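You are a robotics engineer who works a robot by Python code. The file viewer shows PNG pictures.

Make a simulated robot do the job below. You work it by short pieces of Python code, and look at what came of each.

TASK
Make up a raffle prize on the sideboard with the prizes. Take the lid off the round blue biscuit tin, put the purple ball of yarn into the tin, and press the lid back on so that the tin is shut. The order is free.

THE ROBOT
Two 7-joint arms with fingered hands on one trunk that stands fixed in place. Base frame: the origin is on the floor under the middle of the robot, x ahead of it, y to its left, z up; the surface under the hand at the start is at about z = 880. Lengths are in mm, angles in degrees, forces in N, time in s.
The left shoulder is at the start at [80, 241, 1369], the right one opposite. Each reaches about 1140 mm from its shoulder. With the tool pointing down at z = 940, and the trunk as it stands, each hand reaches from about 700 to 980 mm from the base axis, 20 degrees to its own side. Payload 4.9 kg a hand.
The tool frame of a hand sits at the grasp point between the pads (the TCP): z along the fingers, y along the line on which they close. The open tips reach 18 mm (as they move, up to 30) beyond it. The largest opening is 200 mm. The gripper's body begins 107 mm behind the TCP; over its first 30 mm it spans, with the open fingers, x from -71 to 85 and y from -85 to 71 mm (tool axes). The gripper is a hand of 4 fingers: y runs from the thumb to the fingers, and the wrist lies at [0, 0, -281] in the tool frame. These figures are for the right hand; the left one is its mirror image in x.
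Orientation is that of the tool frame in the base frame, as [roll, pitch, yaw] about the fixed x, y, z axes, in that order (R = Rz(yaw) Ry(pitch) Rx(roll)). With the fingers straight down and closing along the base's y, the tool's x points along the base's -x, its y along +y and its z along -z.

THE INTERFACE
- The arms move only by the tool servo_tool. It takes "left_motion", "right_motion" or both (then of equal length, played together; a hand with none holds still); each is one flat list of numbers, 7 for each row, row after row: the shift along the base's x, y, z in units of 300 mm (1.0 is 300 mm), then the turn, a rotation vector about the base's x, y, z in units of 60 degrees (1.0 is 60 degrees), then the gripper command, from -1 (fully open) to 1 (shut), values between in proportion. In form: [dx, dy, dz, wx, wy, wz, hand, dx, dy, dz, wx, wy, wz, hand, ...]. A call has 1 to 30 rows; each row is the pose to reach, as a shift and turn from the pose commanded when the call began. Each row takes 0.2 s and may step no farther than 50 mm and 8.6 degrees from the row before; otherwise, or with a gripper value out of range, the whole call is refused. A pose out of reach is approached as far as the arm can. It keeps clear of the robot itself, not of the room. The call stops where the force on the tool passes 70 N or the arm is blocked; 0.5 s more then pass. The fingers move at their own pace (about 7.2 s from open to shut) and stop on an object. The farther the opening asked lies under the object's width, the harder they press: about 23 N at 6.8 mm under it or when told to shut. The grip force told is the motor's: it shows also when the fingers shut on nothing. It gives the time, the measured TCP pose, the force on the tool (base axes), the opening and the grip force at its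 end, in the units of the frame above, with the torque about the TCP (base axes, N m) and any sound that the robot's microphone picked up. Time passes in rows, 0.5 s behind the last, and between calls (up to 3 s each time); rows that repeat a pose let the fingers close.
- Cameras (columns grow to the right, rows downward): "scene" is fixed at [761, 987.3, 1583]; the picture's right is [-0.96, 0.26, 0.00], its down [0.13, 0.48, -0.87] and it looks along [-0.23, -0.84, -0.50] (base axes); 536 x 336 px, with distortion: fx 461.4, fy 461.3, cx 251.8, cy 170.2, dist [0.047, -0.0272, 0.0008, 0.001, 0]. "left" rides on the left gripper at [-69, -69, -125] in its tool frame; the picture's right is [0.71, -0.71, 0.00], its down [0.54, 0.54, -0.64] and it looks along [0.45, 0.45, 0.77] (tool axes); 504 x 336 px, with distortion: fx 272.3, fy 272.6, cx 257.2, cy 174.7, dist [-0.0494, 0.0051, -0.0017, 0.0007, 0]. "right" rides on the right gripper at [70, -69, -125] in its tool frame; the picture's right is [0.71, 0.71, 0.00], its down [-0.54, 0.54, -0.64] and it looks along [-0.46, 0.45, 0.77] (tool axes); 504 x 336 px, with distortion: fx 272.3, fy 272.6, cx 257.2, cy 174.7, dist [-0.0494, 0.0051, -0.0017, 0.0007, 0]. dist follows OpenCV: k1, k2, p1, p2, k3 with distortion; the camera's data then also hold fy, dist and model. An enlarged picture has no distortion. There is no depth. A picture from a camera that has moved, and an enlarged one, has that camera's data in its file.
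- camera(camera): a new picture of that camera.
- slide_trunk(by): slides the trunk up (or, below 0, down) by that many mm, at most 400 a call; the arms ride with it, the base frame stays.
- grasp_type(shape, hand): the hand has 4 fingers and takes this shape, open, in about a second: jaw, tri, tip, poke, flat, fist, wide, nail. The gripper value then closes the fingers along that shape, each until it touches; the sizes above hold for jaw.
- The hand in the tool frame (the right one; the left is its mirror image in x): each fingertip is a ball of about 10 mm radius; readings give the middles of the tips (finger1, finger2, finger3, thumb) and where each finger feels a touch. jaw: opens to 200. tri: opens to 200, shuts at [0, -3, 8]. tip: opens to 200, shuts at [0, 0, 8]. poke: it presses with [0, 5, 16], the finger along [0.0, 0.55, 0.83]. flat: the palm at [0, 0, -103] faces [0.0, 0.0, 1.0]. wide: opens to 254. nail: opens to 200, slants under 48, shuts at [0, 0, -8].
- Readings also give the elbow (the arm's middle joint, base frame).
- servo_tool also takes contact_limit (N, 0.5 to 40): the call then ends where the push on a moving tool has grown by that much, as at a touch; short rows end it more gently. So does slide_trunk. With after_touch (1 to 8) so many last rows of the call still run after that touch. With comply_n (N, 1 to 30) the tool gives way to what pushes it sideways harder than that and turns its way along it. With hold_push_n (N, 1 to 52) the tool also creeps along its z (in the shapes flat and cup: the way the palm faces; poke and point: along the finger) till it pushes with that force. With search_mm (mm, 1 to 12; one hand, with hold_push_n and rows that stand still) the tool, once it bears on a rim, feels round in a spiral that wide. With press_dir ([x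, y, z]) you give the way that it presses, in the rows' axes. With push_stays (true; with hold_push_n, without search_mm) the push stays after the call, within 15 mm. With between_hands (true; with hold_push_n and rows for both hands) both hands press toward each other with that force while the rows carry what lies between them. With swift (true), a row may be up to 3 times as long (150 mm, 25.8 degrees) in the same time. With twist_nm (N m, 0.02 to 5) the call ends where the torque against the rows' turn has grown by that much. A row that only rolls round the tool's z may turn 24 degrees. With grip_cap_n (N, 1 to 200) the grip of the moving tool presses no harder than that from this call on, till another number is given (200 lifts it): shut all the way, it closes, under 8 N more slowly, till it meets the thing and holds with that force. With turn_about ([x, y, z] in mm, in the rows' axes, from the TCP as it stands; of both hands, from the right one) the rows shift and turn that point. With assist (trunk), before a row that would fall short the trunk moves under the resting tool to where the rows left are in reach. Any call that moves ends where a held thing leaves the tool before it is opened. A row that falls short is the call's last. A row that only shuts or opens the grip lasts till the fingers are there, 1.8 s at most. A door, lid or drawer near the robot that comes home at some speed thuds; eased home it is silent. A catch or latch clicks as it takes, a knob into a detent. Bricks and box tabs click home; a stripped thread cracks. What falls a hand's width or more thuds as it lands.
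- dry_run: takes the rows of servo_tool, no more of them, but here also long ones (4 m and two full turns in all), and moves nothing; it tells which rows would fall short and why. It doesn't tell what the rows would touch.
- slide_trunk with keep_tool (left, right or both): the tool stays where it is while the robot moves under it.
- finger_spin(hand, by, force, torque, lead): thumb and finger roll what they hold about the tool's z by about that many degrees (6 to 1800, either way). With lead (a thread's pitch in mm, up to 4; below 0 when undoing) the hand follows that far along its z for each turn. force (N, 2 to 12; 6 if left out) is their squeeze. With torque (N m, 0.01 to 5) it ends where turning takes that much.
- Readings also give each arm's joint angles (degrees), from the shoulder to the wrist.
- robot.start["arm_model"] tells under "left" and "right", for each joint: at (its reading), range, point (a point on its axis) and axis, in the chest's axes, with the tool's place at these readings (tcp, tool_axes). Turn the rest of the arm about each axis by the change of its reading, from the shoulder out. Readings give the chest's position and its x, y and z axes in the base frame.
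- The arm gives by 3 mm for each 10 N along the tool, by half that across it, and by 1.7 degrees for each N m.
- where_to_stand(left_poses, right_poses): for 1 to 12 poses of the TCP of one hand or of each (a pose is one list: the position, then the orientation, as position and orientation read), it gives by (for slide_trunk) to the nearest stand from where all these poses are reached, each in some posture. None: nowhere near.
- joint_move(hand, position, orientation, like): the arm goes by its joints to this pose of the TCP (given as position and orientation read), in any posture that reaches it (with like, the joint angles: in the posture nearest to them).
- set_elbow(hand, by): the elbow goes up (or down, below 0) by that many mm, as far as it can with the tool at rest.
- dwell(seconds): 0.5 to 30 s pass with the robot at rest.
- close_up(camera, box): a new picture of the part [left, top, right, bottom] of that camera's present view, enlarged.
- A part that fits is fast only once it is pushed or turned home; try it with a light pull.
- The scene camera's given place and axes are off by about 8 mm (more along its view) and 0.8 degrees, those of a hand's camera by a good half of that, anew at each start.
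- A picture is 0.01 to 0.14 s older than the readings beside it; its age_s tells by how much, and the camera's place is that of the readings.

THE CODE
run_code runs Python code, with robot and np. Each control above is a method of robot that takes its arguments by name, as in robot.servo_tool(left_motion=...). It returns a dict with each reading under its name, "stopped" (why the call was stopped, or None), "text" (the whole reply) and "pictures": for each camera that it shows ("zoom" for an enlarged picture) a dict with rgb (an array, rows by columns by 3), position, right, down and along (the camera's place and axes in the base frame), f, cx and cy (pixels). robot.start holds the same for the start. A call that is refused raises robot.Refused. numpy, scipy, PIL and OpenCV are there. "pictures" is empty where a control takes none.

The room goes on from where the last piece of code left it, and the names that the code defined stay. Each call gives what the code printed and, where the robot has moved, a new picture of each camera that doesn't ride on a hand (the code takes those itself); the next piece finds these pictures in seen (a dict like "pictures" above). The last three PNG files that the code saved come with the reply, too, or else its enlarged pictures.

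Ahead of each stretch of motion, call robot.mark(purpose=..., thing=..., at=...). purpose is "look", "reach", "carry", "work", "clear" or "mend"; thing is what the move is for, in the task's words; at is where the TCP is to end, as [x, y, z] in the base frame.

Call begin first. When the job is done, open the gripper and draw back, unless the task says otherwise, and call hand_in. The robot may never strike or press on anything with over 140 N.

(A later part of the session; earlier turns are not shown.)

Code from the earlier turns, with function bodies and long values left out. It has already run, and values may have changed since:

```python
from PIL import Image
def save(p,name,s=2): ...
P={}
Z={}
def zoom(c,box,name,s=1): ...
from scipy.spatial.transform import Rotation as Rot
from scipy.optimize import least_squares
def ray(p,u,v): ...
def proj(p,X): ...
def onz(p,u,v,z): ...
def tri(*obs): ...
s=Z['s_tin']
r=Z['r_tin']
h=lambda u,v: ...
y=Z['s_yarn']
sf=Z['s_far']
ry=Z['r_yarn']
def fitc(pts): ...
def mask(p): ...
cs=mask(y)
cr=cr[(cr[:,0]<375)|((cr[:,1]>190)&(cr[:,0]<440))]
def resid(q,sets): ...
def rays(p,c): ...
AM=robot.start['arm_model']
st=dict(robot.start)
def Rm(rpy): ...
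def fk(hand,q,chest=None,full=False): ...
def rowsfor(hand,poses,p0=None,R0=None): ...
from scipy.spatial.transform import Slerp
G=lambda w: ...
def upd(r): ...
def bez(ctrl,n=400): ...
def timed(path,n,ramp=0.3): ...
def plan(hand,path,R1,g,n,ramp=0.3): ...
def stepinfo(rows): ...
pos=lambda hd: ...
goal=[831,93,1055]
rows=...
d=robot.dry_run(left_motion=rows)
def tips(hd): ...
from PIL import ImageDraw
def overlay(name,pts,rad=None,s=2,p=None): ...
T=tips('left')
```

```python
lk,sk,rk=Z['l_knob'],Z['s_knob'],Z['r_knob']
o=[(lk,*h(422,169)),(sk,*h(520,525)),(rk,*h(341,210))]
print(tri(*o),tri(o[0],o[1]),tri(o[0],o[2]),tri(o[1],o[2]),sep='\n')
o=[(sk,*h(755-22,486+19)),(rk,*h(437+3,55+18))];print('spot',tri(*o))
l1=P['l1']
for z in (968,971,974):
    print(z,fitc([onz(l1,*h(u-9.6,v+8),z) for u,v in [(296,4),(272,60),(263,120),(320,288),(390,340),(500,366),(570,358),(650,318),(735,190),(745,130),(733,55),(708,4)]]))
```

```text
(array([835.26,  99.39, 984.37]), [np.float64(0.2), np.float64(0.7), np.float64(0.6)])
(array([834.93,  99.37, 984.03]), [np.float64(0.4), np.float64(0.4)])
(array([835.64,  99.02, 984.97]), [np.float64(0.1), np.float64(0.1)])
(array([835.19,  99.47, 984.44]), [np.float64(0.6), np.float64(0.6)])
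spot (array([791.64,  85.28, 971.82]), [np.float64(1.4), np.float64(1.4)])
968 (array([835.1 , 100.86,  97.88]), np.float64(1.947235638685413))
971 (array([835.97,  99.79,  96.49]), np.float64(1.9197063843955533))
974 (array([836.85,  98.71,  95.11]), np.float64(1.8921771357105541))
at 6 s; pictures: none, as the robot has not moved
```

```python
K=np.array([835.3,99.4,984.3])
goal=[K[0],K[1],990.0]
robot.mark(purpose='reach',thing='lid of the round blue biscuit tin',at=goal)
rows=plan('left',bez([pos('left'),[K[0],K[1],1040],[K[0],K[1],1020],goal]),None,[G(w) for w in np.linspace(58,32,12)],12,ramp=0.2)
upd(robot.servo_tool(left_motion=rows,contact_limit=4))
zoom('left',[170,90,360,240],'l_knob2',2)
zoom('scene',[80,185,155,235],'s_knob2',2)
```

```text
t: 9.6
left_position: [834.9, 101.0, 990.1]
left_orientation: [179.9, 0.1, -179.9]
left_ft_force: [-0.3, -1.3, 0.4]
left_wrist_torque: [0.03, -0.03, -0.01]
left_width: 31.6
left_grasp_force: 0.1
left_shape: jaw
left_fingertips: [[-24.8, 0.0, 7.8], [0.4, 24.9, 8.0], [24.0, 0.8, 7.6], [-0.1, -26.0, 8.6]]
left_joint angles: [-42.5, 83.3, 92.3, 66.5, -84.6, -84.9, 65.7]
left_elbow: [434.2, -29.4, 1313.0]
right_position: [746.1, -315.9, 1259.6]
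right_orientation: [180.0, 0.0, 179.9]
right_ft_force: [0.5, -0.3, 0.3]
right_wrist_torque: [0.0, -0.02, 0.03]
right_width: 199.7
right_grasp_force: 0.0
right_shape: jaw
right_fingertips: [[108.5, -0.3, 8.1], [-0.1, 109.0, 8.3], [-109.6, -0.2, 8.2], [0.3, -109.0, 8.4]]
right_joint angles: [44.0, 88.0, -64.0, 86.1, 85.7, -115.6, -49.4]
right_elbow: [428.6, -526.3, 1369.3]
left joints allow a turn about the tool's z of: [240.0, -100.0]
trunk travel left (down, up): [-387.0, 453.0]
chest position: [7.1, -1.6, 1366.3]
chest axes: [[1.0, 0.0, -0.0057], [0.0, 1.0, 0.0021], [0.0057, -0.0021, 1.0]]
l_knob2 (332, 504, 3) {'position': array([ 903.7,   31.6, 1115.1]), 'right': array([-0.71, -0.71, -0.  ]), 'down': array([-0.54,  0.54,  0.64]), 'along': array([-0.45,  0.46, -0.77]), 'f': 596.8, 'cx': 234.6, 'cy': 187.0, 'age_s': 0.024}
s_knob2 (332, 536, 3) {'position': array([ 761. ,  987.3, 1583. ]), 'right': array([-0.96,  0.26,  0.  ]), 'down': array([ 0.13,  0.48, -0.87]), 'along': array([-0.23, -0.84, -0.5 ]), 'f': 3064.4, 'cx': 1156.3, 'cy': -97.7, 'age_s': 0.083}
at 10 s; pictures: scene, l_knob2.png, s_knob2.png
```

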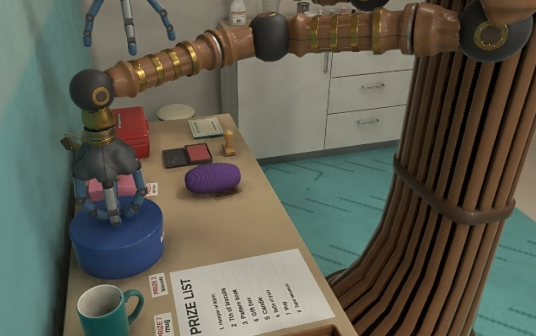

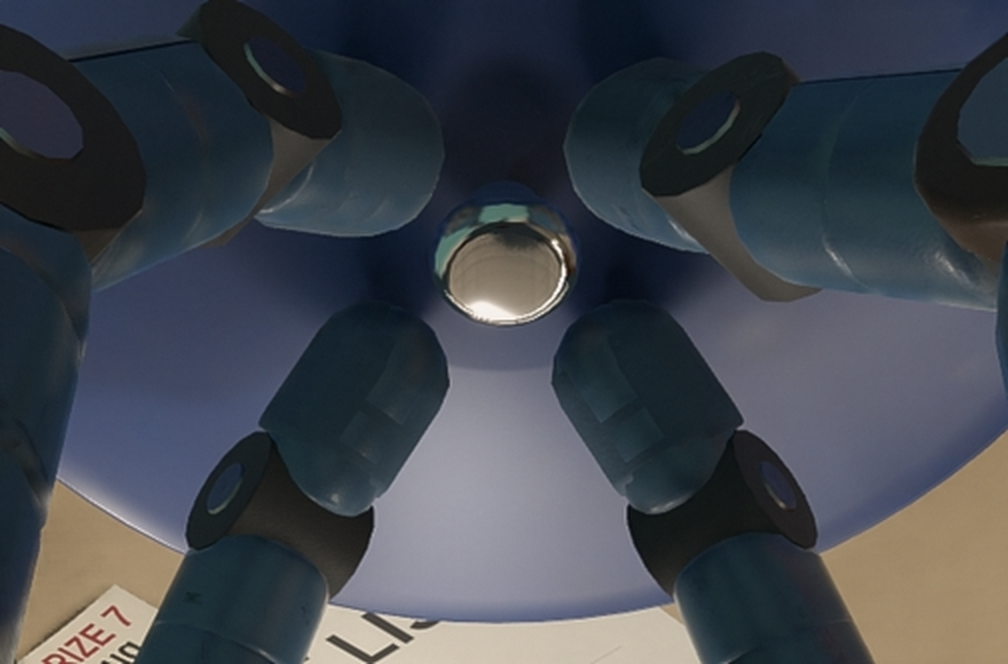

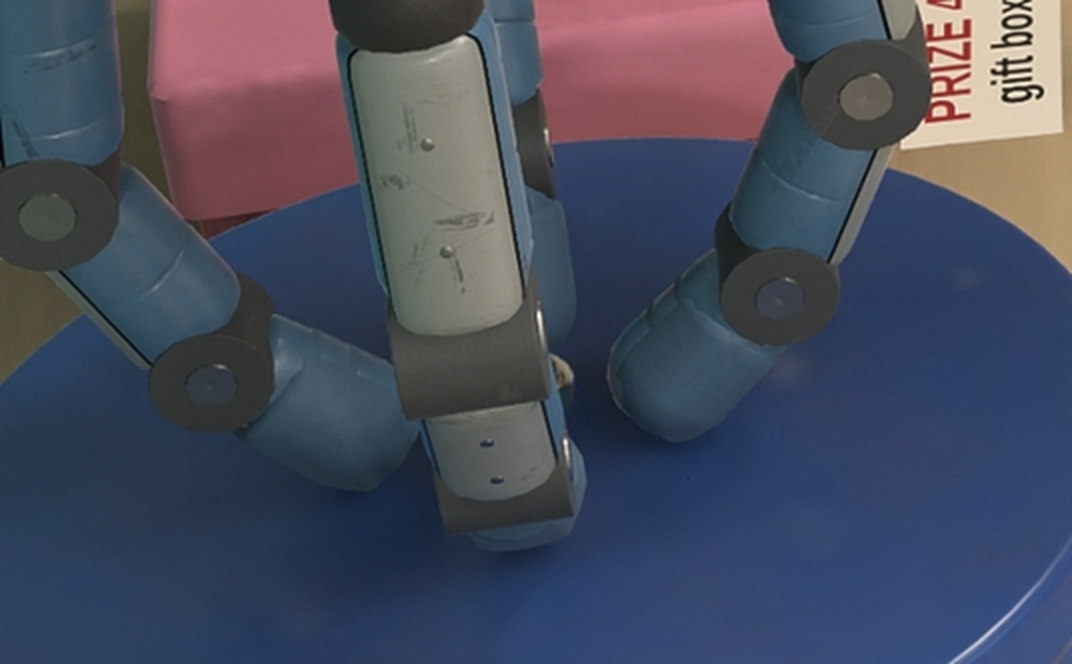

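```python
P['l2']=robot.camera(camera='left')['pictures']['left']
robot.mark(purpose='reach',thing='lid of the round blue biscuit tin',at=[835.2,100.2,987])
rows=[]
for i in range(1,7): rows+=[0.3*min(1,i/2)/300,-0.8*min(1,i/2)/300,-i*1.0/300,0,0,0,G(32)]
upd(robot.servo_tool(left_motion=rows,contact_limit=2.5))
zoom('left',[170,90,360,240],'l_knob2',2)
zoom('scene',[55,185,185,285],'s_tin2',2)
```

```text
t: 10.8
left_position: [836.1, 101.2, 989.2]
left_orientation: [179.9, 0.1, -179.9]
left_ft_force: [0.0, 0.5, 0.4]
left_wrist_torque: [-0.03, -0.01, 0.01]
left_width: 31.6
left_grasp_force: 0.2
left_shape: jaw
left_fingertips: [[-24.8, 0.0, 7.8], [0.4, 24.9, 8.0], [24.0, 0.8, 7.6], [-0.2, -24.6, 7.4]]
left_joint angles: [-42.4, 83.2, 92.3, 66.2, -84.5, -84.9, 65.8]
left_elbow: [433.9, -26.6, 1311.5]
right_position: [746.1, -315.9, 1259.5]
right_orientation: [180.0, 0.0, 179.9]
right_ft_force: [0.6, 0.4, 0.0]
right_wrist_torque: [0.01, 0.02, 0.01]
right_width: 199.7
right_grasp_force: 0.1
right_shape: jaw
right_fingertips: [[108.5, -0.3, 8.1], [-0.1, 109.0, 8.3], [-109.6, -0.2, 8.2], [0.3, -109.0, 8.4]]
right_joint angles: [44.0, 88.0, -64.0, 86.0, 85.7, -115.6, -49.4]
right_elbow: [428.6, -526.3, 1369.3]
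left joints allow a turn about the tool's z of: [240.0, -100.0]
trunk travel left (down, up): [-385.0, 455.0]
chest position: [7.1, -1.6, 1366.3]
chest axes: [[1.0, 0.0, -0.0057], [0.0, 1.0, 0.0021], [0.0057, -0.0021, 1.0]]
stopped in row 3 (left hand): the force on the tool changed by as much as was asked; the commanded pose now lies on the row's line, as far along as the tool got
l_knob2 (332, 504, 3) {'position': array([ 905.4,   32.9, 1114.6]), 'right': array([-0.71, -0.71, -0.  ]), 'down': array([-0.54,  0.54,  0.64]), 'along': array([-0.45,  0.46, -0.77]), 'f': 596.8, 'cx': 234.6, 'cy': 187.0, 'age_s': 0.028}
s_tin2 (332, 536, 3) {'position': array([ 761. ,  987.3, 1583. ]), 'right': array([-0.96,  0.26,  0.  ]), 'down': array([ 0.13,  0.48, -0.87]), 'along': array([-0.23, -0.84, -0.5 ]), 'f': 1534.8, 'cx': 703.9, 'cy': -48.7, 'age_s': 0.087}
at 11 s; pictures: scene, l_knob2.png, s_tin2.png
```

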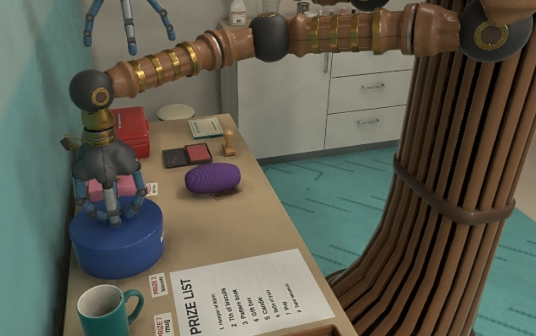

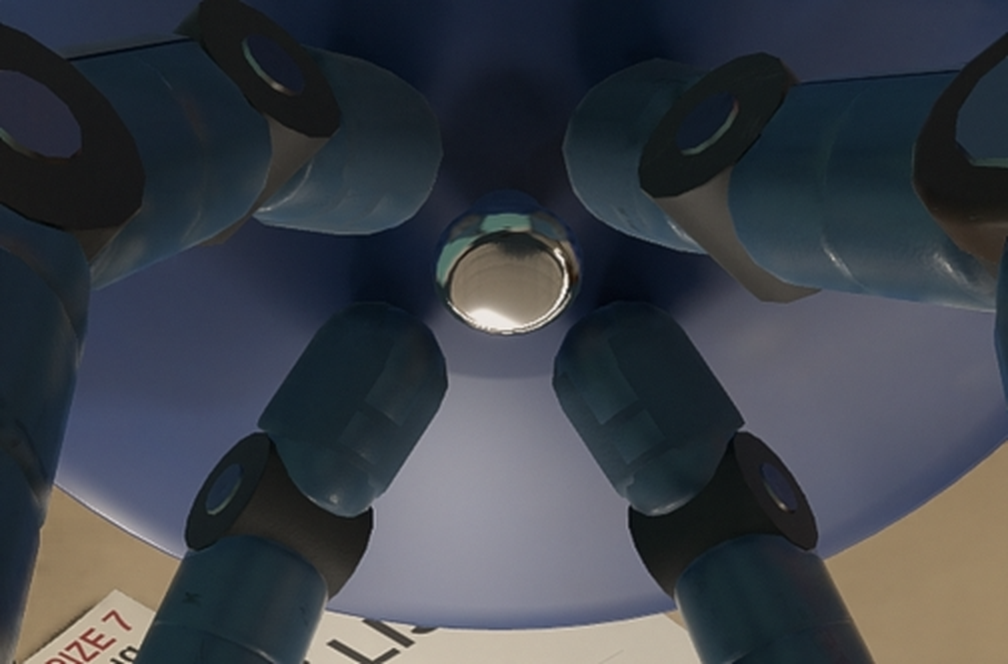

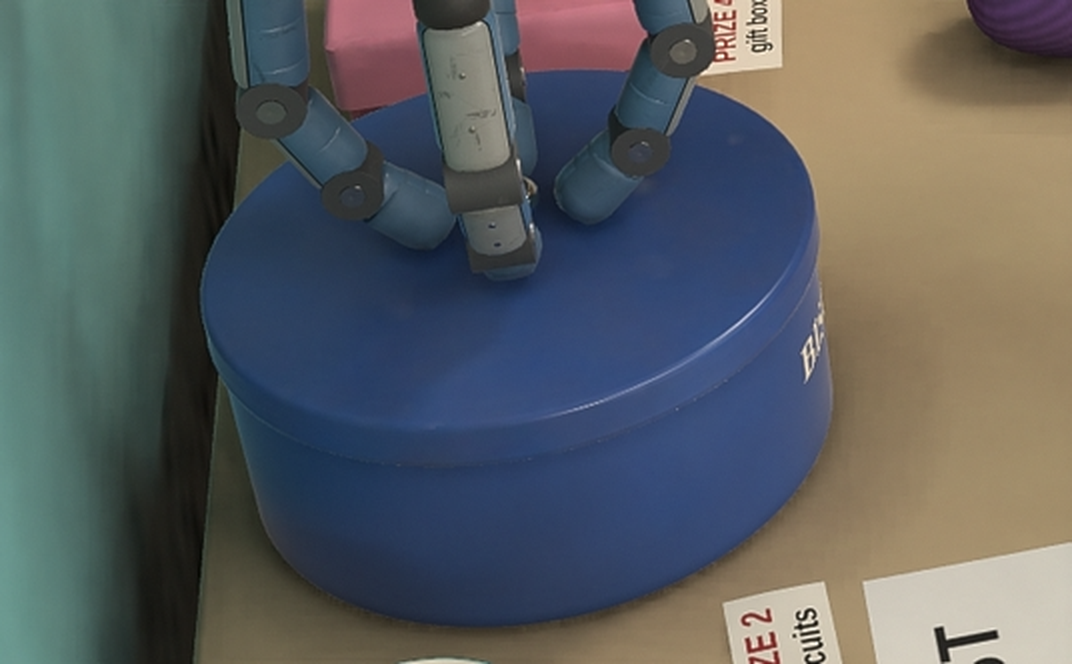

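```python
robot.mark(purpose='reach',thing='lid of the round blue biscuit tin',at=list(pos('left')))
upd(robot.servo_tool(left_motion=[0,0,0,0,0,0,1]*3))
grasp0=pos('left').copy();graspR=list(st['left_orientation'])
P['l3']=robot.camera(camera='left')['pictures']['left']
zoom('right',[295,140,425,245],'r_tin3',2)
zoom('left',[170,90,360,240],'l_knob3',2)
zoom('scene',[55,185,185,285],'s_tin3',2)
```

```text
t: 12.3
left_position: [833.8, 100.0, 989.4]
left_orientation: [179.9, 0.1, -179.9]
left_ft_force: [-2.4, -0.4, 0.4]
left_mean force: [-0.96, -0.27, 0.7]
left_wrist_torque: [0.0, -0.01, 0.03]
left_width: 17.4
left_grasp_force: 23.3
left_shape: jaw
left_fingertips: [[-17.7, 0.1, 7.8], [0.3, 16.9, 7.1], [16.8, -0.6, 7.4], [0.1, -17.5, 6.8]]
left_touch: [[-10.6, 0.2, 7.6], [-0.8, 11.0, 7.1], [10.2, -0.2, 7.8], [-1.7, -10.8, 7.6]]
left_joint angles: [-42.5, 83.2, 92.3, 66.4, -84.5, -84.9, 65.8]
left_elbow: [433.3, -30.3, 1312.7]
right_position: [746.0, -315.9, 1259.6]
right_orientation: [180.0, 0.0, 179.9]
right_ft_force: [-0.1, 0.0, -0.5]
right_mean force: [0.07, 0.11, 0.03]
right_wrist_torque: [0.03, -0.04, -0.02]
right_width: 199.7
right_grasp_force: 0.1
right_shape: jaw
right_fingertips: [[108.5, -0.3, 8.1], [-0.1, 109.0, 8.3], [-109.6, -0.2, 8.2], [0.3, -109.0, 8.4]]
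right_joint angles: [44.0, 88.0, -64.0, 86.0, 85.7, -115.6, -49.4]
right_elbow: [428.6, -526.3, 1369.3]
left joints allow a turn about the tool's z of: [240.0, -100.0]
trunk travel left (down, up): [-385.0, 455.0]
chest position: [7.0, -1.7, 1366.3]
chest axes: [[1.0, 0.0, -0.0056], [0.0, 1.0, 0.0022], [0.0056, -0.0022, 1.0]]
r_tin3 (332, 504, 3) {'position': array([ 677.5, -386.1, 1385. ]), 'right': array([-0.71,  0.71,  0.  ]), 'down': array([0.54, 0.54, 0.64]), 'along': array([ 0.45,  0.45, -0.77]), 'f': 843.6, 'cx': -72.3, 'cy': 108.7, 'age_s': 0.027}
l_knob3 (332, 504, 3) {'position': array([ 903.6,   31.7, 1115.2]), 'right': array([-0.71, -0.71, -0.  ]), 'down': array([-0.54,  0.54,  0.64]), 'along': array([-0.45,  0.45, -0.77]), 'f': 596.8, 'cx': 234.6, 'cy': 187.0, 'age_s': 0.041}
s_tin3 (332, 536, 3) {'position': array([ 761. ,  987.3, 1583. ]), 'right': array([-0.96,  0.26,  0.  ]), 'down': array([ 0.13,  0.48, -0.87]), 'along': array([-0.23, -0.84, -0.5 ]), 'f': 1534.8, 'cx': 703.9, 'cy': -48.7, 'age_s': 0.101}
at 12 s; pictures: scene, r_tin3.png, l_knob3.png, s_tin3.png
```

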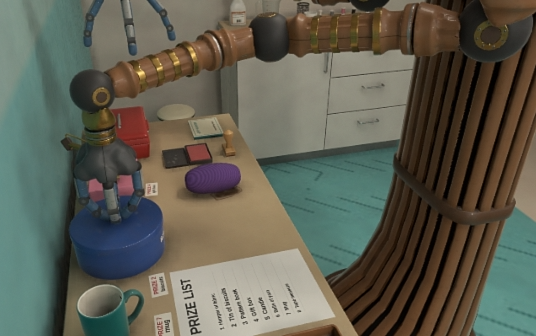

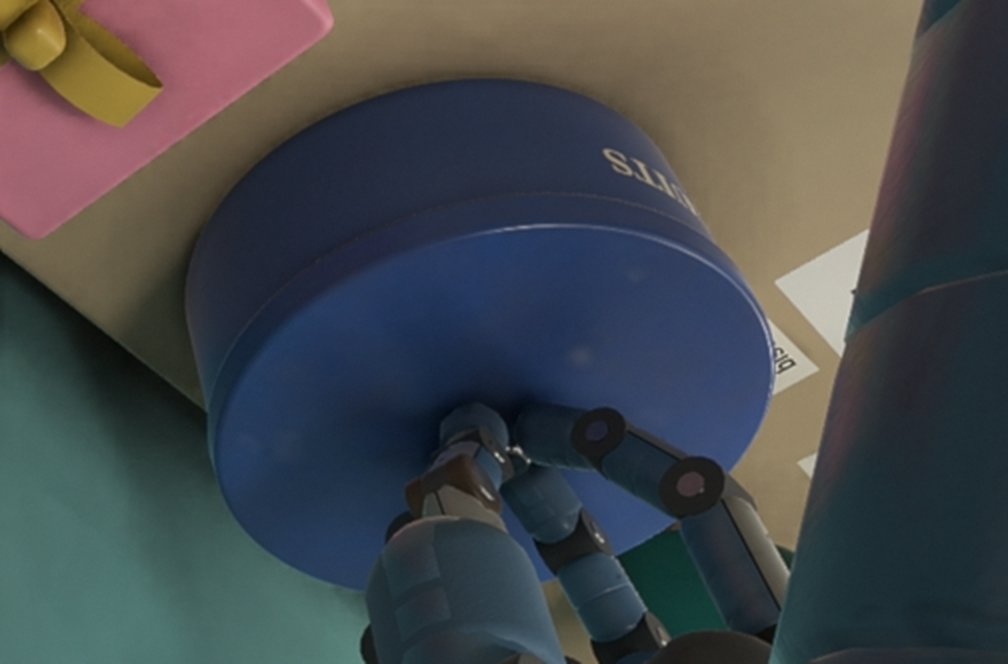

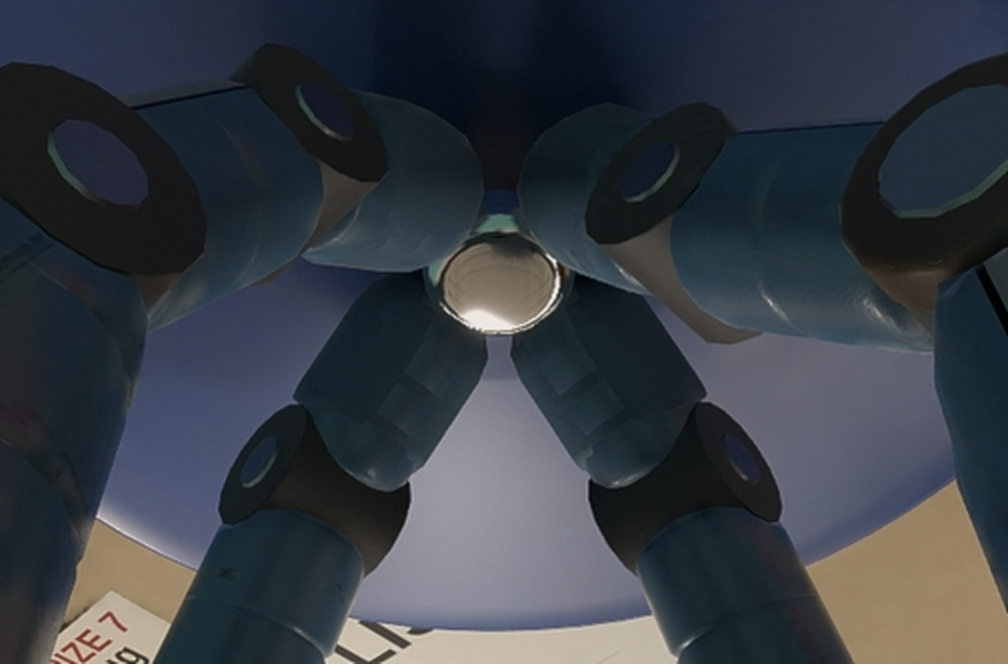

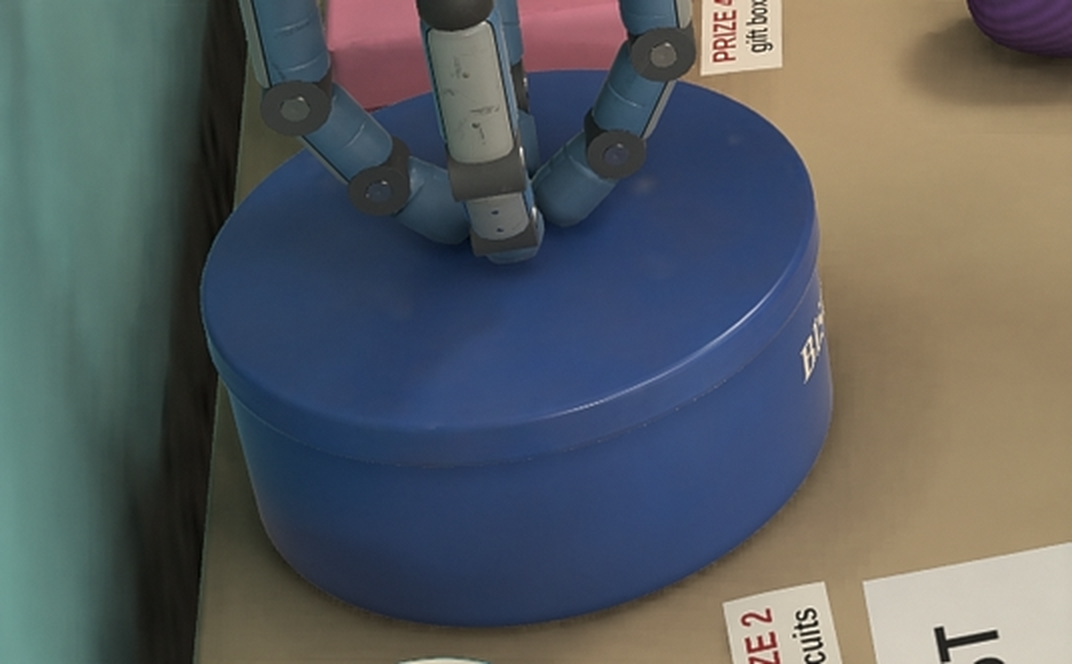

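```python
robot.mark(purpose='work',thing='lid of the round blue biscuit tin',at=list(pos('left')+[0,0,8]))
rows=[]
for z in (1,2.5,4,6,8,8,8): rows+=[0,0,z/300,0,0,0,1]
upd(robot.servo_tool(left_motion=rows))
zoom('right',[295,140,425,245],'r_tin4',2)
zoom('scene',[55,185,185,285],'s_tin4',2)
```

```text
t: 13.8
left_position: [836.3, 100.7, 997.8]
left_orientation: [179.9, 0.1, -179.9]
left_ft_force: [-1.2, -0.9, -0.4]
left_mean force: [-1.38, -1.5, -1.27]
left_wrist_torque: [0.02, 0.01, 0.0]
left_width: 17.4
left_grasp_force: 23.4
left_shape: jaw
left_fingertips: [[-17.7, 0.1, 7.8], [0.3, 16.9, 7.1], [16.8, -0.6, 7.4], [0.1, -17.5, 6.8]]
left_touch: [[-10.8, 0.2, 8.7], [-1.1, 11.3, 7.9], [10.2, 0.3, 7.9], [-1.3, -10.7, 7.9]]
left_joint angles: [-42.2, 83.6, 91.8, 66.0, -84.7, -85.5, 65.9]
left_elbow: [436.0, -25.5, 1313.5]
right_position: [746.1, -315.9, 1259.5]
right_orientation: [180.0, 0.0, 179.9]
right_ft_force: [-0.6, 0.1, 0.7]
right_mean force: [0.32, 0.27, -0.21]
right_wrist_torque: [-0.03, 0.0, 0.01]
right_width: 199.7
right_grasp_force: 0.0
right_shape: jaw
right_fingertips: [[108.5, -0.3, 8.1], [-0.1, 109.0, 8.3], [-109.6, -0.2, 8.2], [0.3, -109.0, 8.4]]
right_joint angles: [44.0, 88.0, -64.0, 86.1, 85.7, -115.6, -49.4]
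right_elbow: [428.6, -526.3, 1369.3]
left joints allow a turn about the tool's z of: [240.0, -100.0]
trunk travel left (down, up): [-385.0, 455.0]
chest position: [7.2, -1.7, 1366.3]
chest axes: [[1.0, 0.0, -0.0057], [0.0001, 1.0, 0.0022], [0.0057, -0.0022, 1.0]]
heard: pop
r_tin4 (332, 504, 3) {'position': array([ 677.6, -386.1, 1384.9]), 'right': array([-0.71,  0.71,  0.  ]), 'down': array([0.54, 0.54, 0.64]), 'along': array([ 0.45,  0.45, -0.77]), 'f': 843.6, 'cx': -72.3, 'cy': 108.7, 'age_s': 0.048}
s_tin4 (332, 536, 3) {'position': array([ 761. ,  987.3, 1583. ]), 'right': array([-0.96,  0.26,  0.  ]), 'down': array([ 0.13,  0.48, -0.87]), 'along': array([-0.23, -0.84, -0.5 ]), 'f': 1534.8, 'cx': 703.9, 'cy': -48.7, 'age_s': 0.054}
at 14 s; pictures: scene, r_tin4.png, s_tin4.png
```

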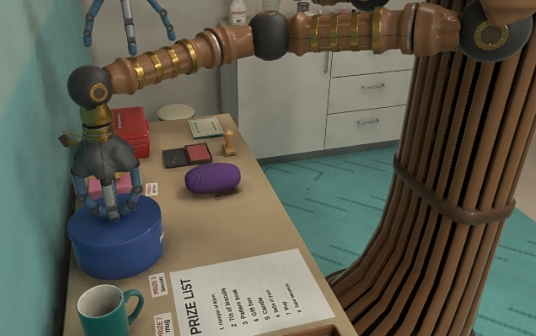

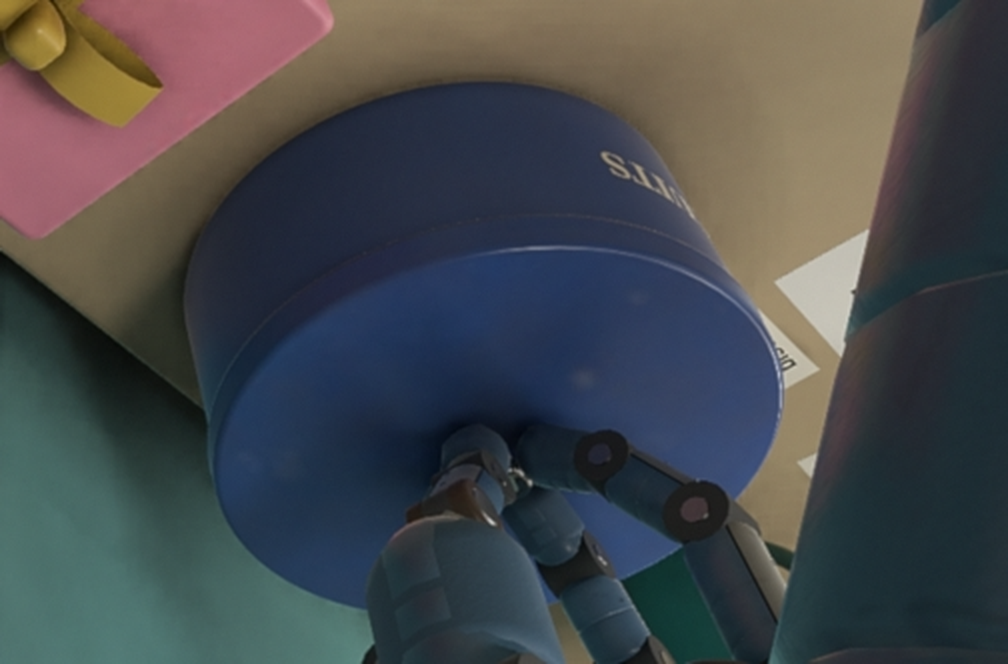

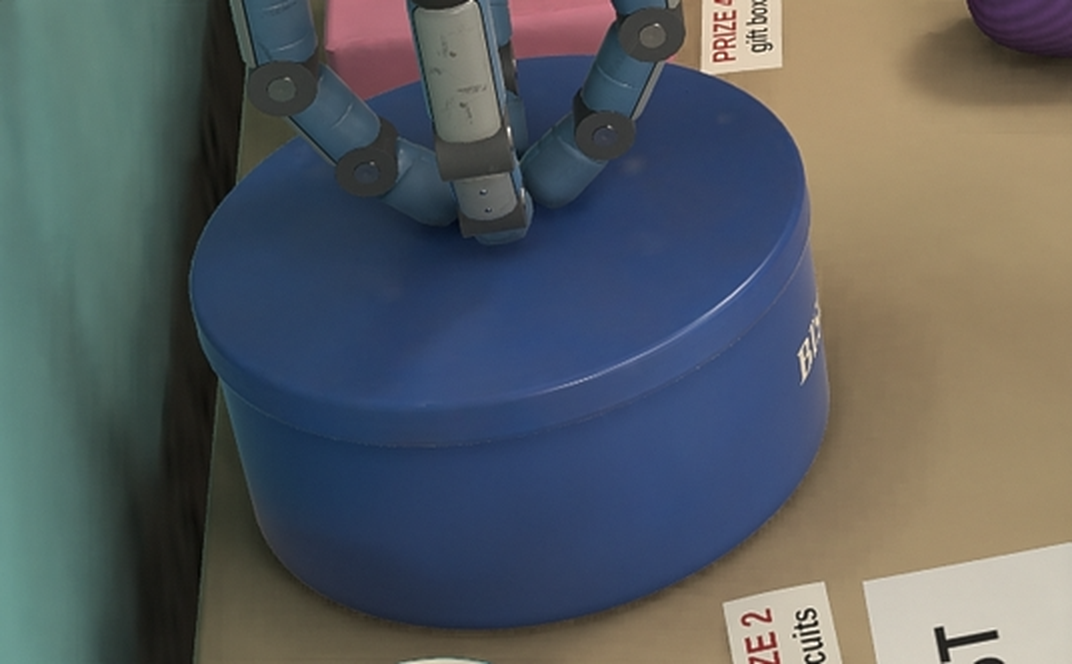

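```python
print('shiny',onz(l1,*h(290,550),900),'tray',onz(l1,*h(450,550),900),'hamper corner',onz(P['left'],*h(308,88),880))
p0=pos('left');goal=[530,550,1100]
up=p0+[0,0,22]
path=np.vstack([np.linspace(p0,up,20)[:-1],bez([up,up+[0,0,85],[760,210,1105],goal])])
rows=plan('left',path,None,1,22,ramp=0.4)
print(stepinfo(rows),np.array(rows).reshape(-1,7)[:5,:3]*300);d=robot.dry_run(left_motion=rows);print(d['text'])
if 'every row' in d['text']:
    robot.mark(purpose='carry',thing='lid of the round blue biscuit tin',at=goal)
    upd(robot.servo_tool(left_motion=rows))
    P['l5']=robot.camera(camera='left')['pictures']['left'];save(P['l5'],'l5.png')
    zoom('right',[295,140,425,245],'r_tin5',2)
    zoom('scene',[55,185,185,285],'s_tin5',2)
```

```text
shiny [704.52 535.94 900.  ] tray [593.94 419.04 900.  ] hamper corner [538.37 763.77 880.  ]
(np.float64(38.526524491546446), np.float64(0.0)) [[  0.     0.     3.43]
 [  0.     0.    13.63]
 [ -0.26   0.37  30.24]
 [ -4.2    6.04  51.51]
 [-15.3   22.08  70.85]]
every row is in reach
left fingertips at the last pose, as now bent (base frame): [[548.0, 549.0, 1091.0], [530.0, 566.0, 1092.0], [513.0, 549.0, 1091.0], [530.0, 532.0, 1092.0]]
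t: 19.4
left_position: [528.0, 549.6, 1099.7]
left_orientation: [179.9, 0.1, -179.9]
left_ft_force: [-0.2, 0.0, -0.5]
left_wrist_torque: [0.0, 0.01, -0.01]
left_width: 16.9
left_grasp_force: 22.8
left_shape: jaw
left_fingertips: [[-18.5, -1.0, 7.7], [0.3, 16.9, 7.1], [15.7, 0.0, 7.7], [0.2, -16.6, 7.8]]
left_touch: [[-11.2, -0.2, 7.6], [-1.0, 10.9, 8.1], [10.0, -0.2, 7.7], [-0.3, -11.5, 9.1]]
left_joint angles: [-18.9, 89.7, 87.9, 114.0, -90.2, -92.0, -5.1]
left_elbow: [520.8, 132.4, 1364.8]
right_position: [746.2, -315.4, 1259.6]
right_orientation: [-179.9, 0.0, 179.9]
right_ft_force: [1.5, 0.0, -0.4]
right_wrist_torque: [0.0, 0.04, -0.01]
right_width: 199.7
right_grasp_force: 0.1
right_shape: jaw
right_fingertips: [[108.5, -0.3, 8.1], [-0.1, 109.0, 8.3], [-109.6, -0.2, 8.2], [0.3, -109.0, 8.4]]
right_joint angles: [44.1, 88.0, -64.0, 85.9, 85.6, -115.6, -49.6]
right_elbow: [428.5, -526.3, 1368.5]
left joints allow a turn about the tool's z of: [160.0, -170.0]
trunk travel left (down, up): [-385.0, 455.0]
chest position: [6.5, -0.3, 1366.8]
chest axes: [[1.0, 0.0, -0.0054], [0.0, 1.0, 0.0006], [0.0054, -0.0006, 1.0]]
r_tin5 (332, 504, 3) {'position': array([ 677.1, -386.2, 1385.2]), 'right': array([-0.71,  0.71,  0.  ]), 'down': array([0.54, 0.54, 0.64]), 'along': array([ 0.45,  0.46, -0.77]), 'f': 843.6, 'cx': -72.3, 'cy': 108.7, 'age_s': 0.02}
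s_tin5 (332, 536, 3) {'position': array([ 761. ,  987.3, 1583. ]), 'right': array([-0.96,  0.26,  0.  ]), 'down': array([ 0.13,  0.48, -0.87]), 'along': array([-0.23, -0.84, -0.5 ]), 'f': 1534.8, 'cx': 703.9, 'cy': -48.7, 'age_s': 0.06}
at 19 s; pictures: scene, l5.png, r_tin5.png, s_tin5.png
```

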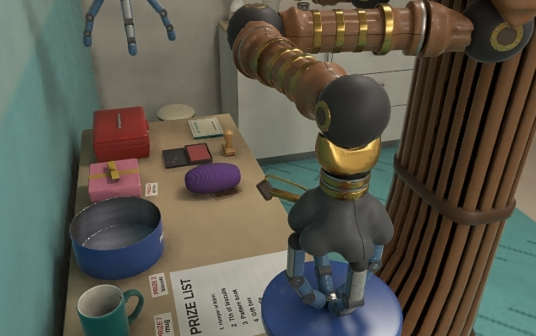

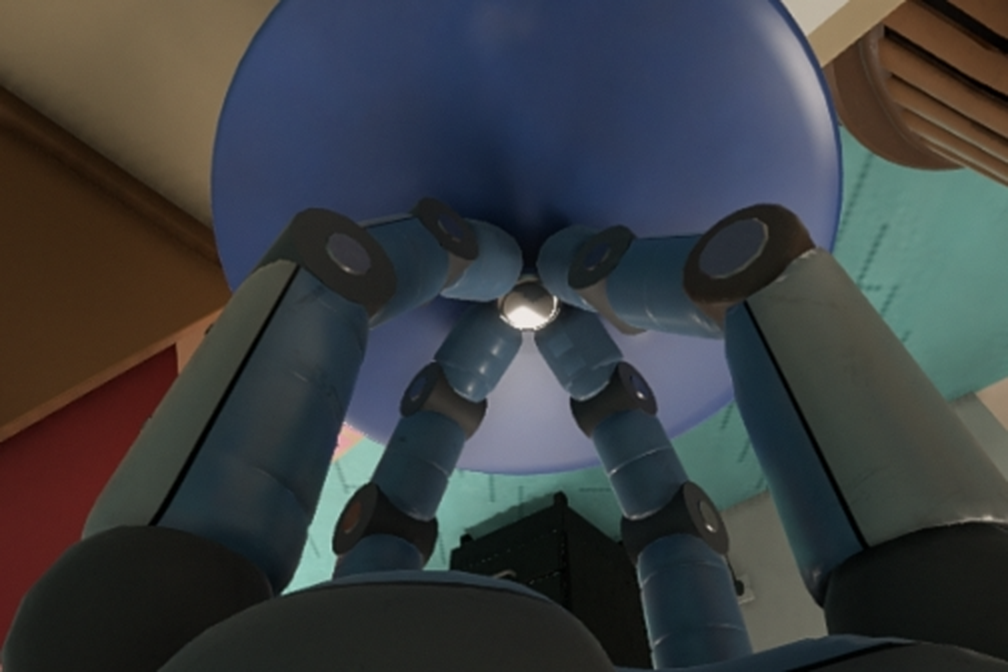

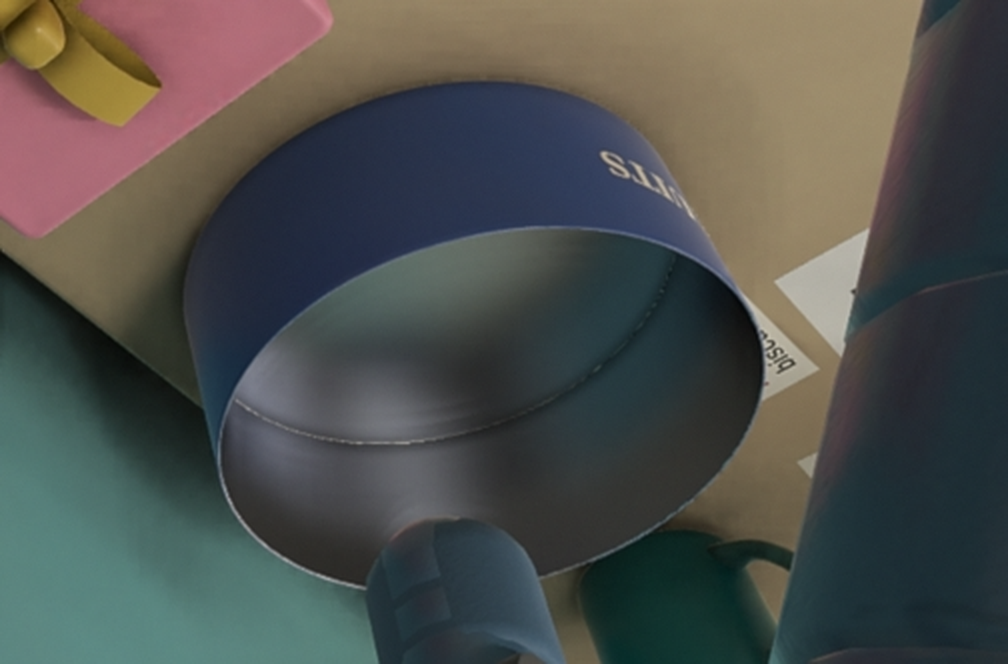

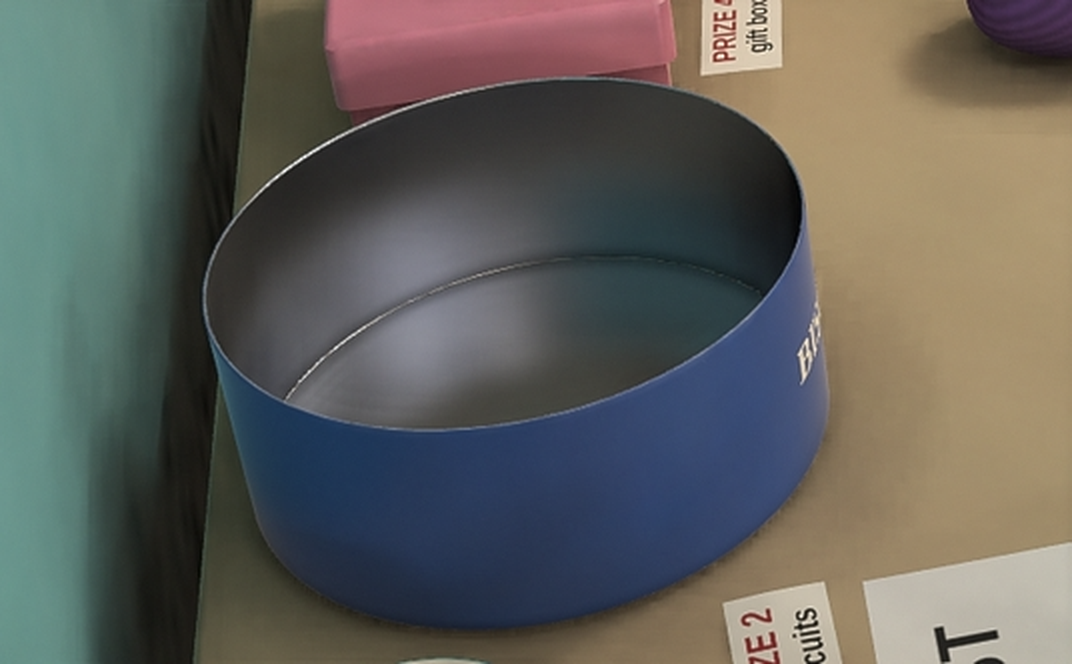

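```python
def corr(p,q):
    # q: camera-frame shift (mm) and rotation (deg)
    B=np.array([p['right'],p['down'],p['along']]).T
    Bn=B@Rot.from_rotvec(np.radians(q[3:])).as_matrix()
    o=dict(p);o['position']=np.array(p['position'])+B@q[:3];o['right'],o['down'],o['along']=Bn.T;return o
T0=T.copy()
obs=[ # cam, pic, uv(2x), point id
('s',sk,(335,262),'t0'),('s',sk,(718,208),'t2'),('s',sk,(542,506),'knob'),('s',sk,(755,486),'sp1'),
('l',lk,(279,172),'t0'),('l',lk,(734,167),'t3'),('l',lk,(315,508),'t1'),('l',lk,(684,509),'t2'),('l',lk,(443,152),'knob'),
('r',rk,(568,283),'t2'),('r',rk,(499,424),'t1'),('r',rk,(338,192),'knob'),('r',rk,(437,55),'sp1'),('r',rk,(719,194),'T_pap'),('r',rk,(747,73),'T_l2b'),
('s',s,(735,139),'sp2'),('r',r,(635,273),'sp2'),('s',s,(340,176),'sp3'),('r',r,(287,443),'sp3'),
('s',s,(864,581),'T_pap'),('r',r,(776,280),'T_pap'),('s',Z['s_near'],(386,481),'T_l2b'),
('s',Z['s_near'],(396,544),'T_l7a'),('l',lk,(131,534),'T_l7a')]
for i,(a,b) in enumerate([((410,452),(131,436)),((470,446),(218,369)),((471,510),(327,521)),((408,517),(242,580))]):
    obs+=[('s',sf,a,'T_%d'%i),('r',ry,b,'T_%d'%i)]
ids=sorted({o[3] for o in obs if o[3][0]!='t'})
X0=[tri(*[(p,*h(*uv)) for c,p,uv,i in obs if i==k])[0] for k in ids]
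def ba(x):
    Q=dict(s=x[:6],l=x[6:12],r=x[12:18]);zt=x[18];X=dict(zip(ids,x[19:].reshape(-1,3)));X.update({'t%d'%i:T0[i] for i in range(4)})
    out=[]
    for c,p,uv,i in obs:
        o,d=ray(corr(p,Q[c]),*h(*uv));v=X[i]-o;out+=list((v-d*(v@d))/0.7)
    out+=list(Q['s']/[6,6,12,.5,.5,.5])+list(Q['l']/[3,3,4,.3,.3,.3])+list(Q['r']/[3,3,4,.3,.3,.3])
    out+=[(X[k][2]-zt)/.3 for k in ids if k[0]=='T']+[(X[k][2]-970.7)/.7 for k in ids if k[:2]=='sp']+list((X['knob'][:2]-[834.8,100.3])/1.)
    return np.array(out)
f=least_squares(ba,np.r_[np.zeros(18),882,np.ravel(X0)]);Q=dict(s=f.x[:6],l=f.x[6:12],r=f.x[12:18]);ZT=f.x[18]
print(Q,ZT,np.abs(f.fun).max());print(dict(zip(ids,f.x[19:].reshape(-1,3))))
cs_=lambda p:corr(p,Q['s']);cr_=lambda p:corr(p,Q['r']);cl_=lambda p:corr(p,Q['l'])
def resid(q,sets):
    cx,cy,a,b,c,th,n=q;out=[]
    R=Rot.from_euler('z',th,degrees=True).as_matrix();C=np.array([cx,cy,ZT+c])
    for o,D in sets:
        t0=(C-o)@D.T
        Tt=t0[:,None]+np.linspace(-70,70,141)[None]
        X=(o+D[:,None,:]*Tt[...,None]-C)@R
        F=(np.abs(X[...,0]/a)**n+((X[...,1]/b)**2+(X[...,2]/c)**2)**(n/2))**(1/n)
        out.append((F.min(1)-1)*40)
    return np.concatenate(out)
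sets=[rays(cs_(y),cs[::8]),rays(cr_(ry),cr[::5])]
f=least_squares(resid,[575,-110,75,35,32,0,2.5],args=(sets,),loss='soft_l1',f_scale=.3);print('yarn',f.x,np.median(np.abs(f.fun)))
print('rim s',fitc([onz(cs_(Z['s_tin5']),*h(*uv),969.5) for uv in [(204,300),(232,222),(300,160),(400,108),(500,83),(580,77),(680,89),(760,132),(803,195),(780,278),(700,353),(570,411),(430,430),(290,403),(230,362)]]))
print('rim r',fitc([onz(cr_(Z['r_tin5']),*h(*uv),969.5) for uv in [(219,455),(236,390),(320,298),(420,246),(540,227),(640,238),(720,278),(763,370),(740,455),(680,517),(560,573),(350,586),(280,556),(235,510)]]))
def ony(p,u,v,yy):
    o,d=ray(p,u,v);return o+d*(yy-o[1])/d[1]
print('r39',[ony(cs_(sk),*h(*uv),91.6)-[828.3,91.6,1055.6] for uv in [(335,262),(215,224),(98,73),(805,140)]])
print('r24',[ony(cs_(Z['s_knob2']),*h(*uv),101)-[834.9,101,990.1] for uv in [(212,385),(48,215),(780,298),(866,97)]])
zoom('scene',[70,0,190,70],'s_rh',2)
save(P['l3'],'l3.png')
```

```text
{'s': array([-27.91,  19.46,  92.96,  -0.27,  -0.16,   2.94]), 'l': array([-5.26, -3.28,  0.52, -2.23,  1.06, -1.14]), 'r': array([28.27, 14.84, 55.82, -0.04, -0.4 , -0.3 ])} 901.3040905316851 42.57100569965742
{'T_0': array([ 768.66, -150.02,  901.36]), 'T_1': array([ 739.35, -147.26,  901.16]), 'T_2': array([744.92, -88.4 , 900.94]), 'T_3': array([774.36, -91.21, 901.1 ]), 'T_l2b': array([761.52, 252.79, 899.41]), 'T_l7a': array([769.72, 306.42, 900.84]), 'T_pap': array([760.65, 219.1 , 904.31]), 'knob': array([834.91,  99.12, 988.06]), 'sp1': array([796.51,  87.18, 973.2 ]), 'sp2': array([766.39,  70.75, 972.72]), 'sp3': array([885.21,  55.81, 975.1 ])}
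yarn [  -2269.62    1158.74   -3065.84 3949994.09    1661.44     356.29
       9.5 ] 0.025284963702114638
rim s (array([839.58,  93.24,  90.48]), np.float64(3.963873711500966))
rim r (array([835.98, 103.55,  87.54]), np.float64(1.4980796791309245))
r39 [array([35.77,  0.  , -8.39]), array([54.95,  0.  ,  4.5 ]), array([67.8 ,  0.  , 40.24]), array([-54.11,   0.  ,  -0.77])]
r24 [array([43.13,  0.  , 11.22]), array([58.97,  0.  , 45.49]), array([-39.56,   0.  ,   6.83]), array([-57.78,   0.  ,  39.1 ])]
s_rh (332, 536, 3) {'position': array([ 761. ,  987.3, 1583. ]), 'right': array([-0.96,  0.26,  0.  ]), 'down': array([ 0.13,  0.48, -0.87]), 'along': array([-0.23, -0.84, -0.5 ]), 'f': 2077.1, 'cx': 813.0, 'cy': 771.2, 'age_s': 0.06}
at 19 s; pictures: s_rh.png, l3.png
```

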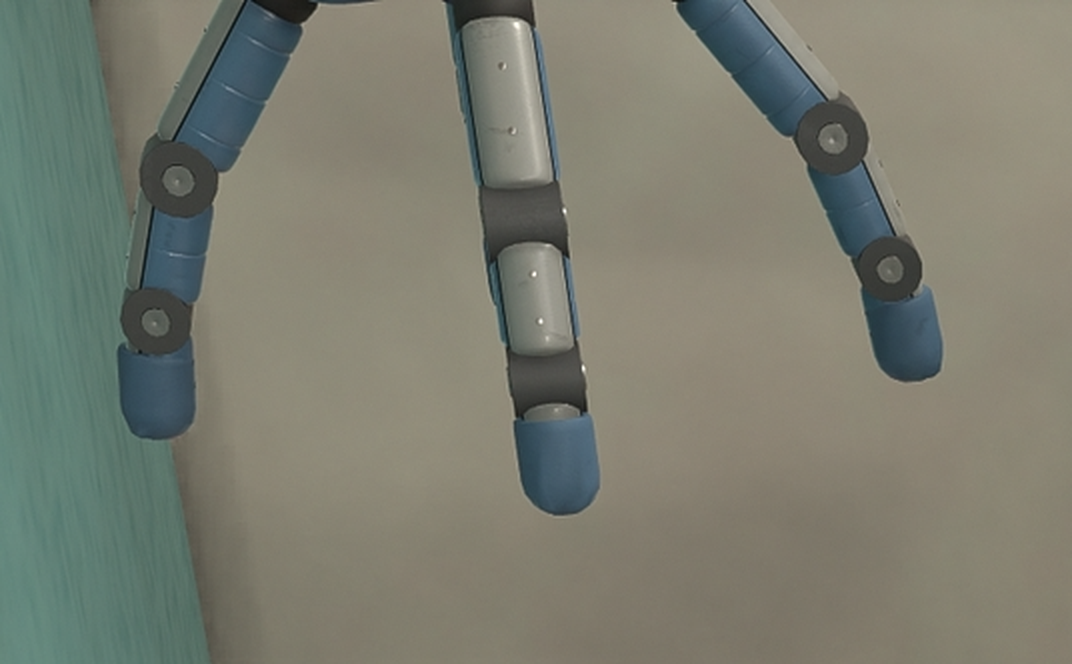

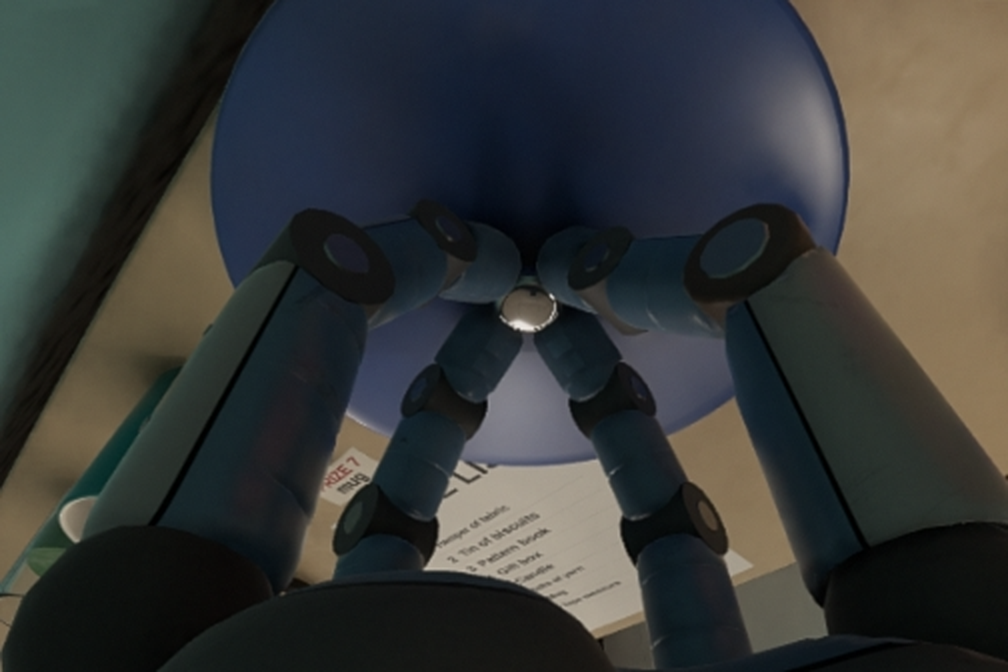

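```python
obs=[o for o in obs if o[2]!=(719,194)]
X0=[tri(*[(p,*h(*uv)) for c,p,uv,i in obs if i==k])[0] for k in ids]
f=least_squares(ba,np.r_[np.zeros(18),882,np.ravel(X0)],loss='soft_l1');Q=dict(s=f.x[:6],l=f.x[6:12],r=f.x[12:18]);ZT=f.x[18]
print(Q,ZT,np.abs(f.fun).max());print(dict(zip(ids,f.x[19:].reshape(-1,3))))
print([(o[0],o[3],round(float(v),1)) for o,v in zip(obs,np.linalg.norm(f.fun[:3*len(obs)].reshape(-1,3),axis=1)*.7)])
sets=[rays(cs_(y),cs[::8]),rays(cr_(ry),cr[::5])]
f=least_squares(resid,[575,-110,75,35,32,0,2.5],args=(sets,),loss='soft_l1',f_scale=.3);print('yarn',f.x,np.median(np.abs(f.fun)))
rim_s=[(204,300),(232,222),(300,160),(400,108),(500,83),(580,77),(680,89),(760,132),(803,195),(780,278),(700,353),(570,411),(430,430),(290,403),(230,362)]
print('rim s',fitc([onz(cs_(Z['s_tin5']),*h(*uv),969.5) for uv in rim_s]))
print('rim r',fitc([onz(cr_(Z['r_tin5']),*h(*uv),969.5) for uv in [(219,455),(236,390),(320,298),(420,246),(540,227),(640,238),(720,278),(763,370),(740,455),(680,517),(560,573),(350,586),(280,556),(235,510)]]))
print('r39',[ony(cs_(sk),*h(*uv),91.6+10)-[828.3,91.6,1055.6] for uv in [(215,224),(98,73),(805,140)]])
print('r24',[ony(cs_(Z['s_knob2']),*h(*uv),111)-[834.9,101,990.1] for uv in [(212,385),(48,215),(780,298),(866,97)]])
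print('r110',[ony(cs_(Z['s_rh']),*h(*uv),-305.5)-pos('right') for uv in [(156,322),(179,180),(890,268),(833,139)]])
```

```text
{'s': array([-6.85, -5.56,  9.07, -0.77,  0.01,  0.57]), 'l': array([-3.77, -0.68,  0.38, -1.09,  0.39, -0.25]), 'r': array([ 0.25,  0.05, -4.26, -0.24, -0.08,  0.27])} 883.1149139342383 32.13468881191783
{'T_0': array([ 761.87, -177.88,  883.15]), 'T_1': array([ 729.24, -175.23,  883.12]), 'T_2': array([ 734.94, -109.65,  883.13]), 'T_3': array([ 767.7 , -112.33,  883.12]), 'T_l2b': array([750.27, 266.67, 882.97]), 'T_l7a': array([773.06, 316.  , 883.08]), 'T_pap': array([738.78, 204.66, 883.23]), 'knob': array([835.  ,  99.27, 984.11]), 'sp1': array([791.95,  85.56, 970.82]), 'sp2': array([758.84,  66.63, 970.53]), 'sp3': array([890.51,  52.07, 970.88])}
[('s', 't0', 0.2), ('s', 't2', 0.8), ('s', 'knob', 0.2), ('s', 'sp1', 0.8), ('l', 't0', 0.3), ('l', 't3', 0.5), ('l', 't1', 1.2), ('l', 't2', 0.3), ('l', 'knob', 1.0), ('r', 't2', 0.2), ('r', 't1', 0.2), ('r', 'knob', 0.7), ('r', 'sp1', 0.8), ('r', 'T_l2b', 0.6), ('s', 'sp2', 0.2), ('r', 'sp2', 0.2), ('s', 'sp3', 0.6), ('r', 'sp3', 0.5), ('s', 'T_pap', 1.0), ('r', 'T_pap', 1.0), ('s', 'T_l2b', 0.5), ('s', 'T_l7a', 22.5), ('l', 'T_l7a', 1.7), ('s', 'T_0', 0.2), ('r', 'T_0', 0.1), ('s', 'T_1', 0.3), ('r', 'T_1', 0.3), ('s', 'T_2', 0.1), ('r', 'T_2', 0.0), ('s', 'T_3', 0.3), ('r', 'T_3', 0.3)]
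yarn [581.09 -97.85  76.94  42.55  35.93  -2.42   2.64] 0.6226017885682023
rim s (array([836.31, 102.84,  96.33]), np.float64(1.646383025095247))
rim r (array([835.65,  98.28,  97.25]), np.float64(2.171066613234572))
r39 [array([58.77, 10.  , 11.28]), array([73.87, 10.  , 49.61]), array([-59.07,  10.  ,  10.77])]
r24 [array([44.45, 10.  , 12.56]), array([62.77, 10.  , 49.24]), array([-45.14,  10.  ,  11.87]), array([-63.62,  10.  ,  47.97])]
r110 [array([103.3 ,   9.9 ,  19.26]), array([89.98,  9.9 , 58.23]), array([-107.73,    9.9 ,   19.12]), array([-94.77,   9.9 ,  57.45])]
at 19 s; pictures: none, as the robot has not moved
```

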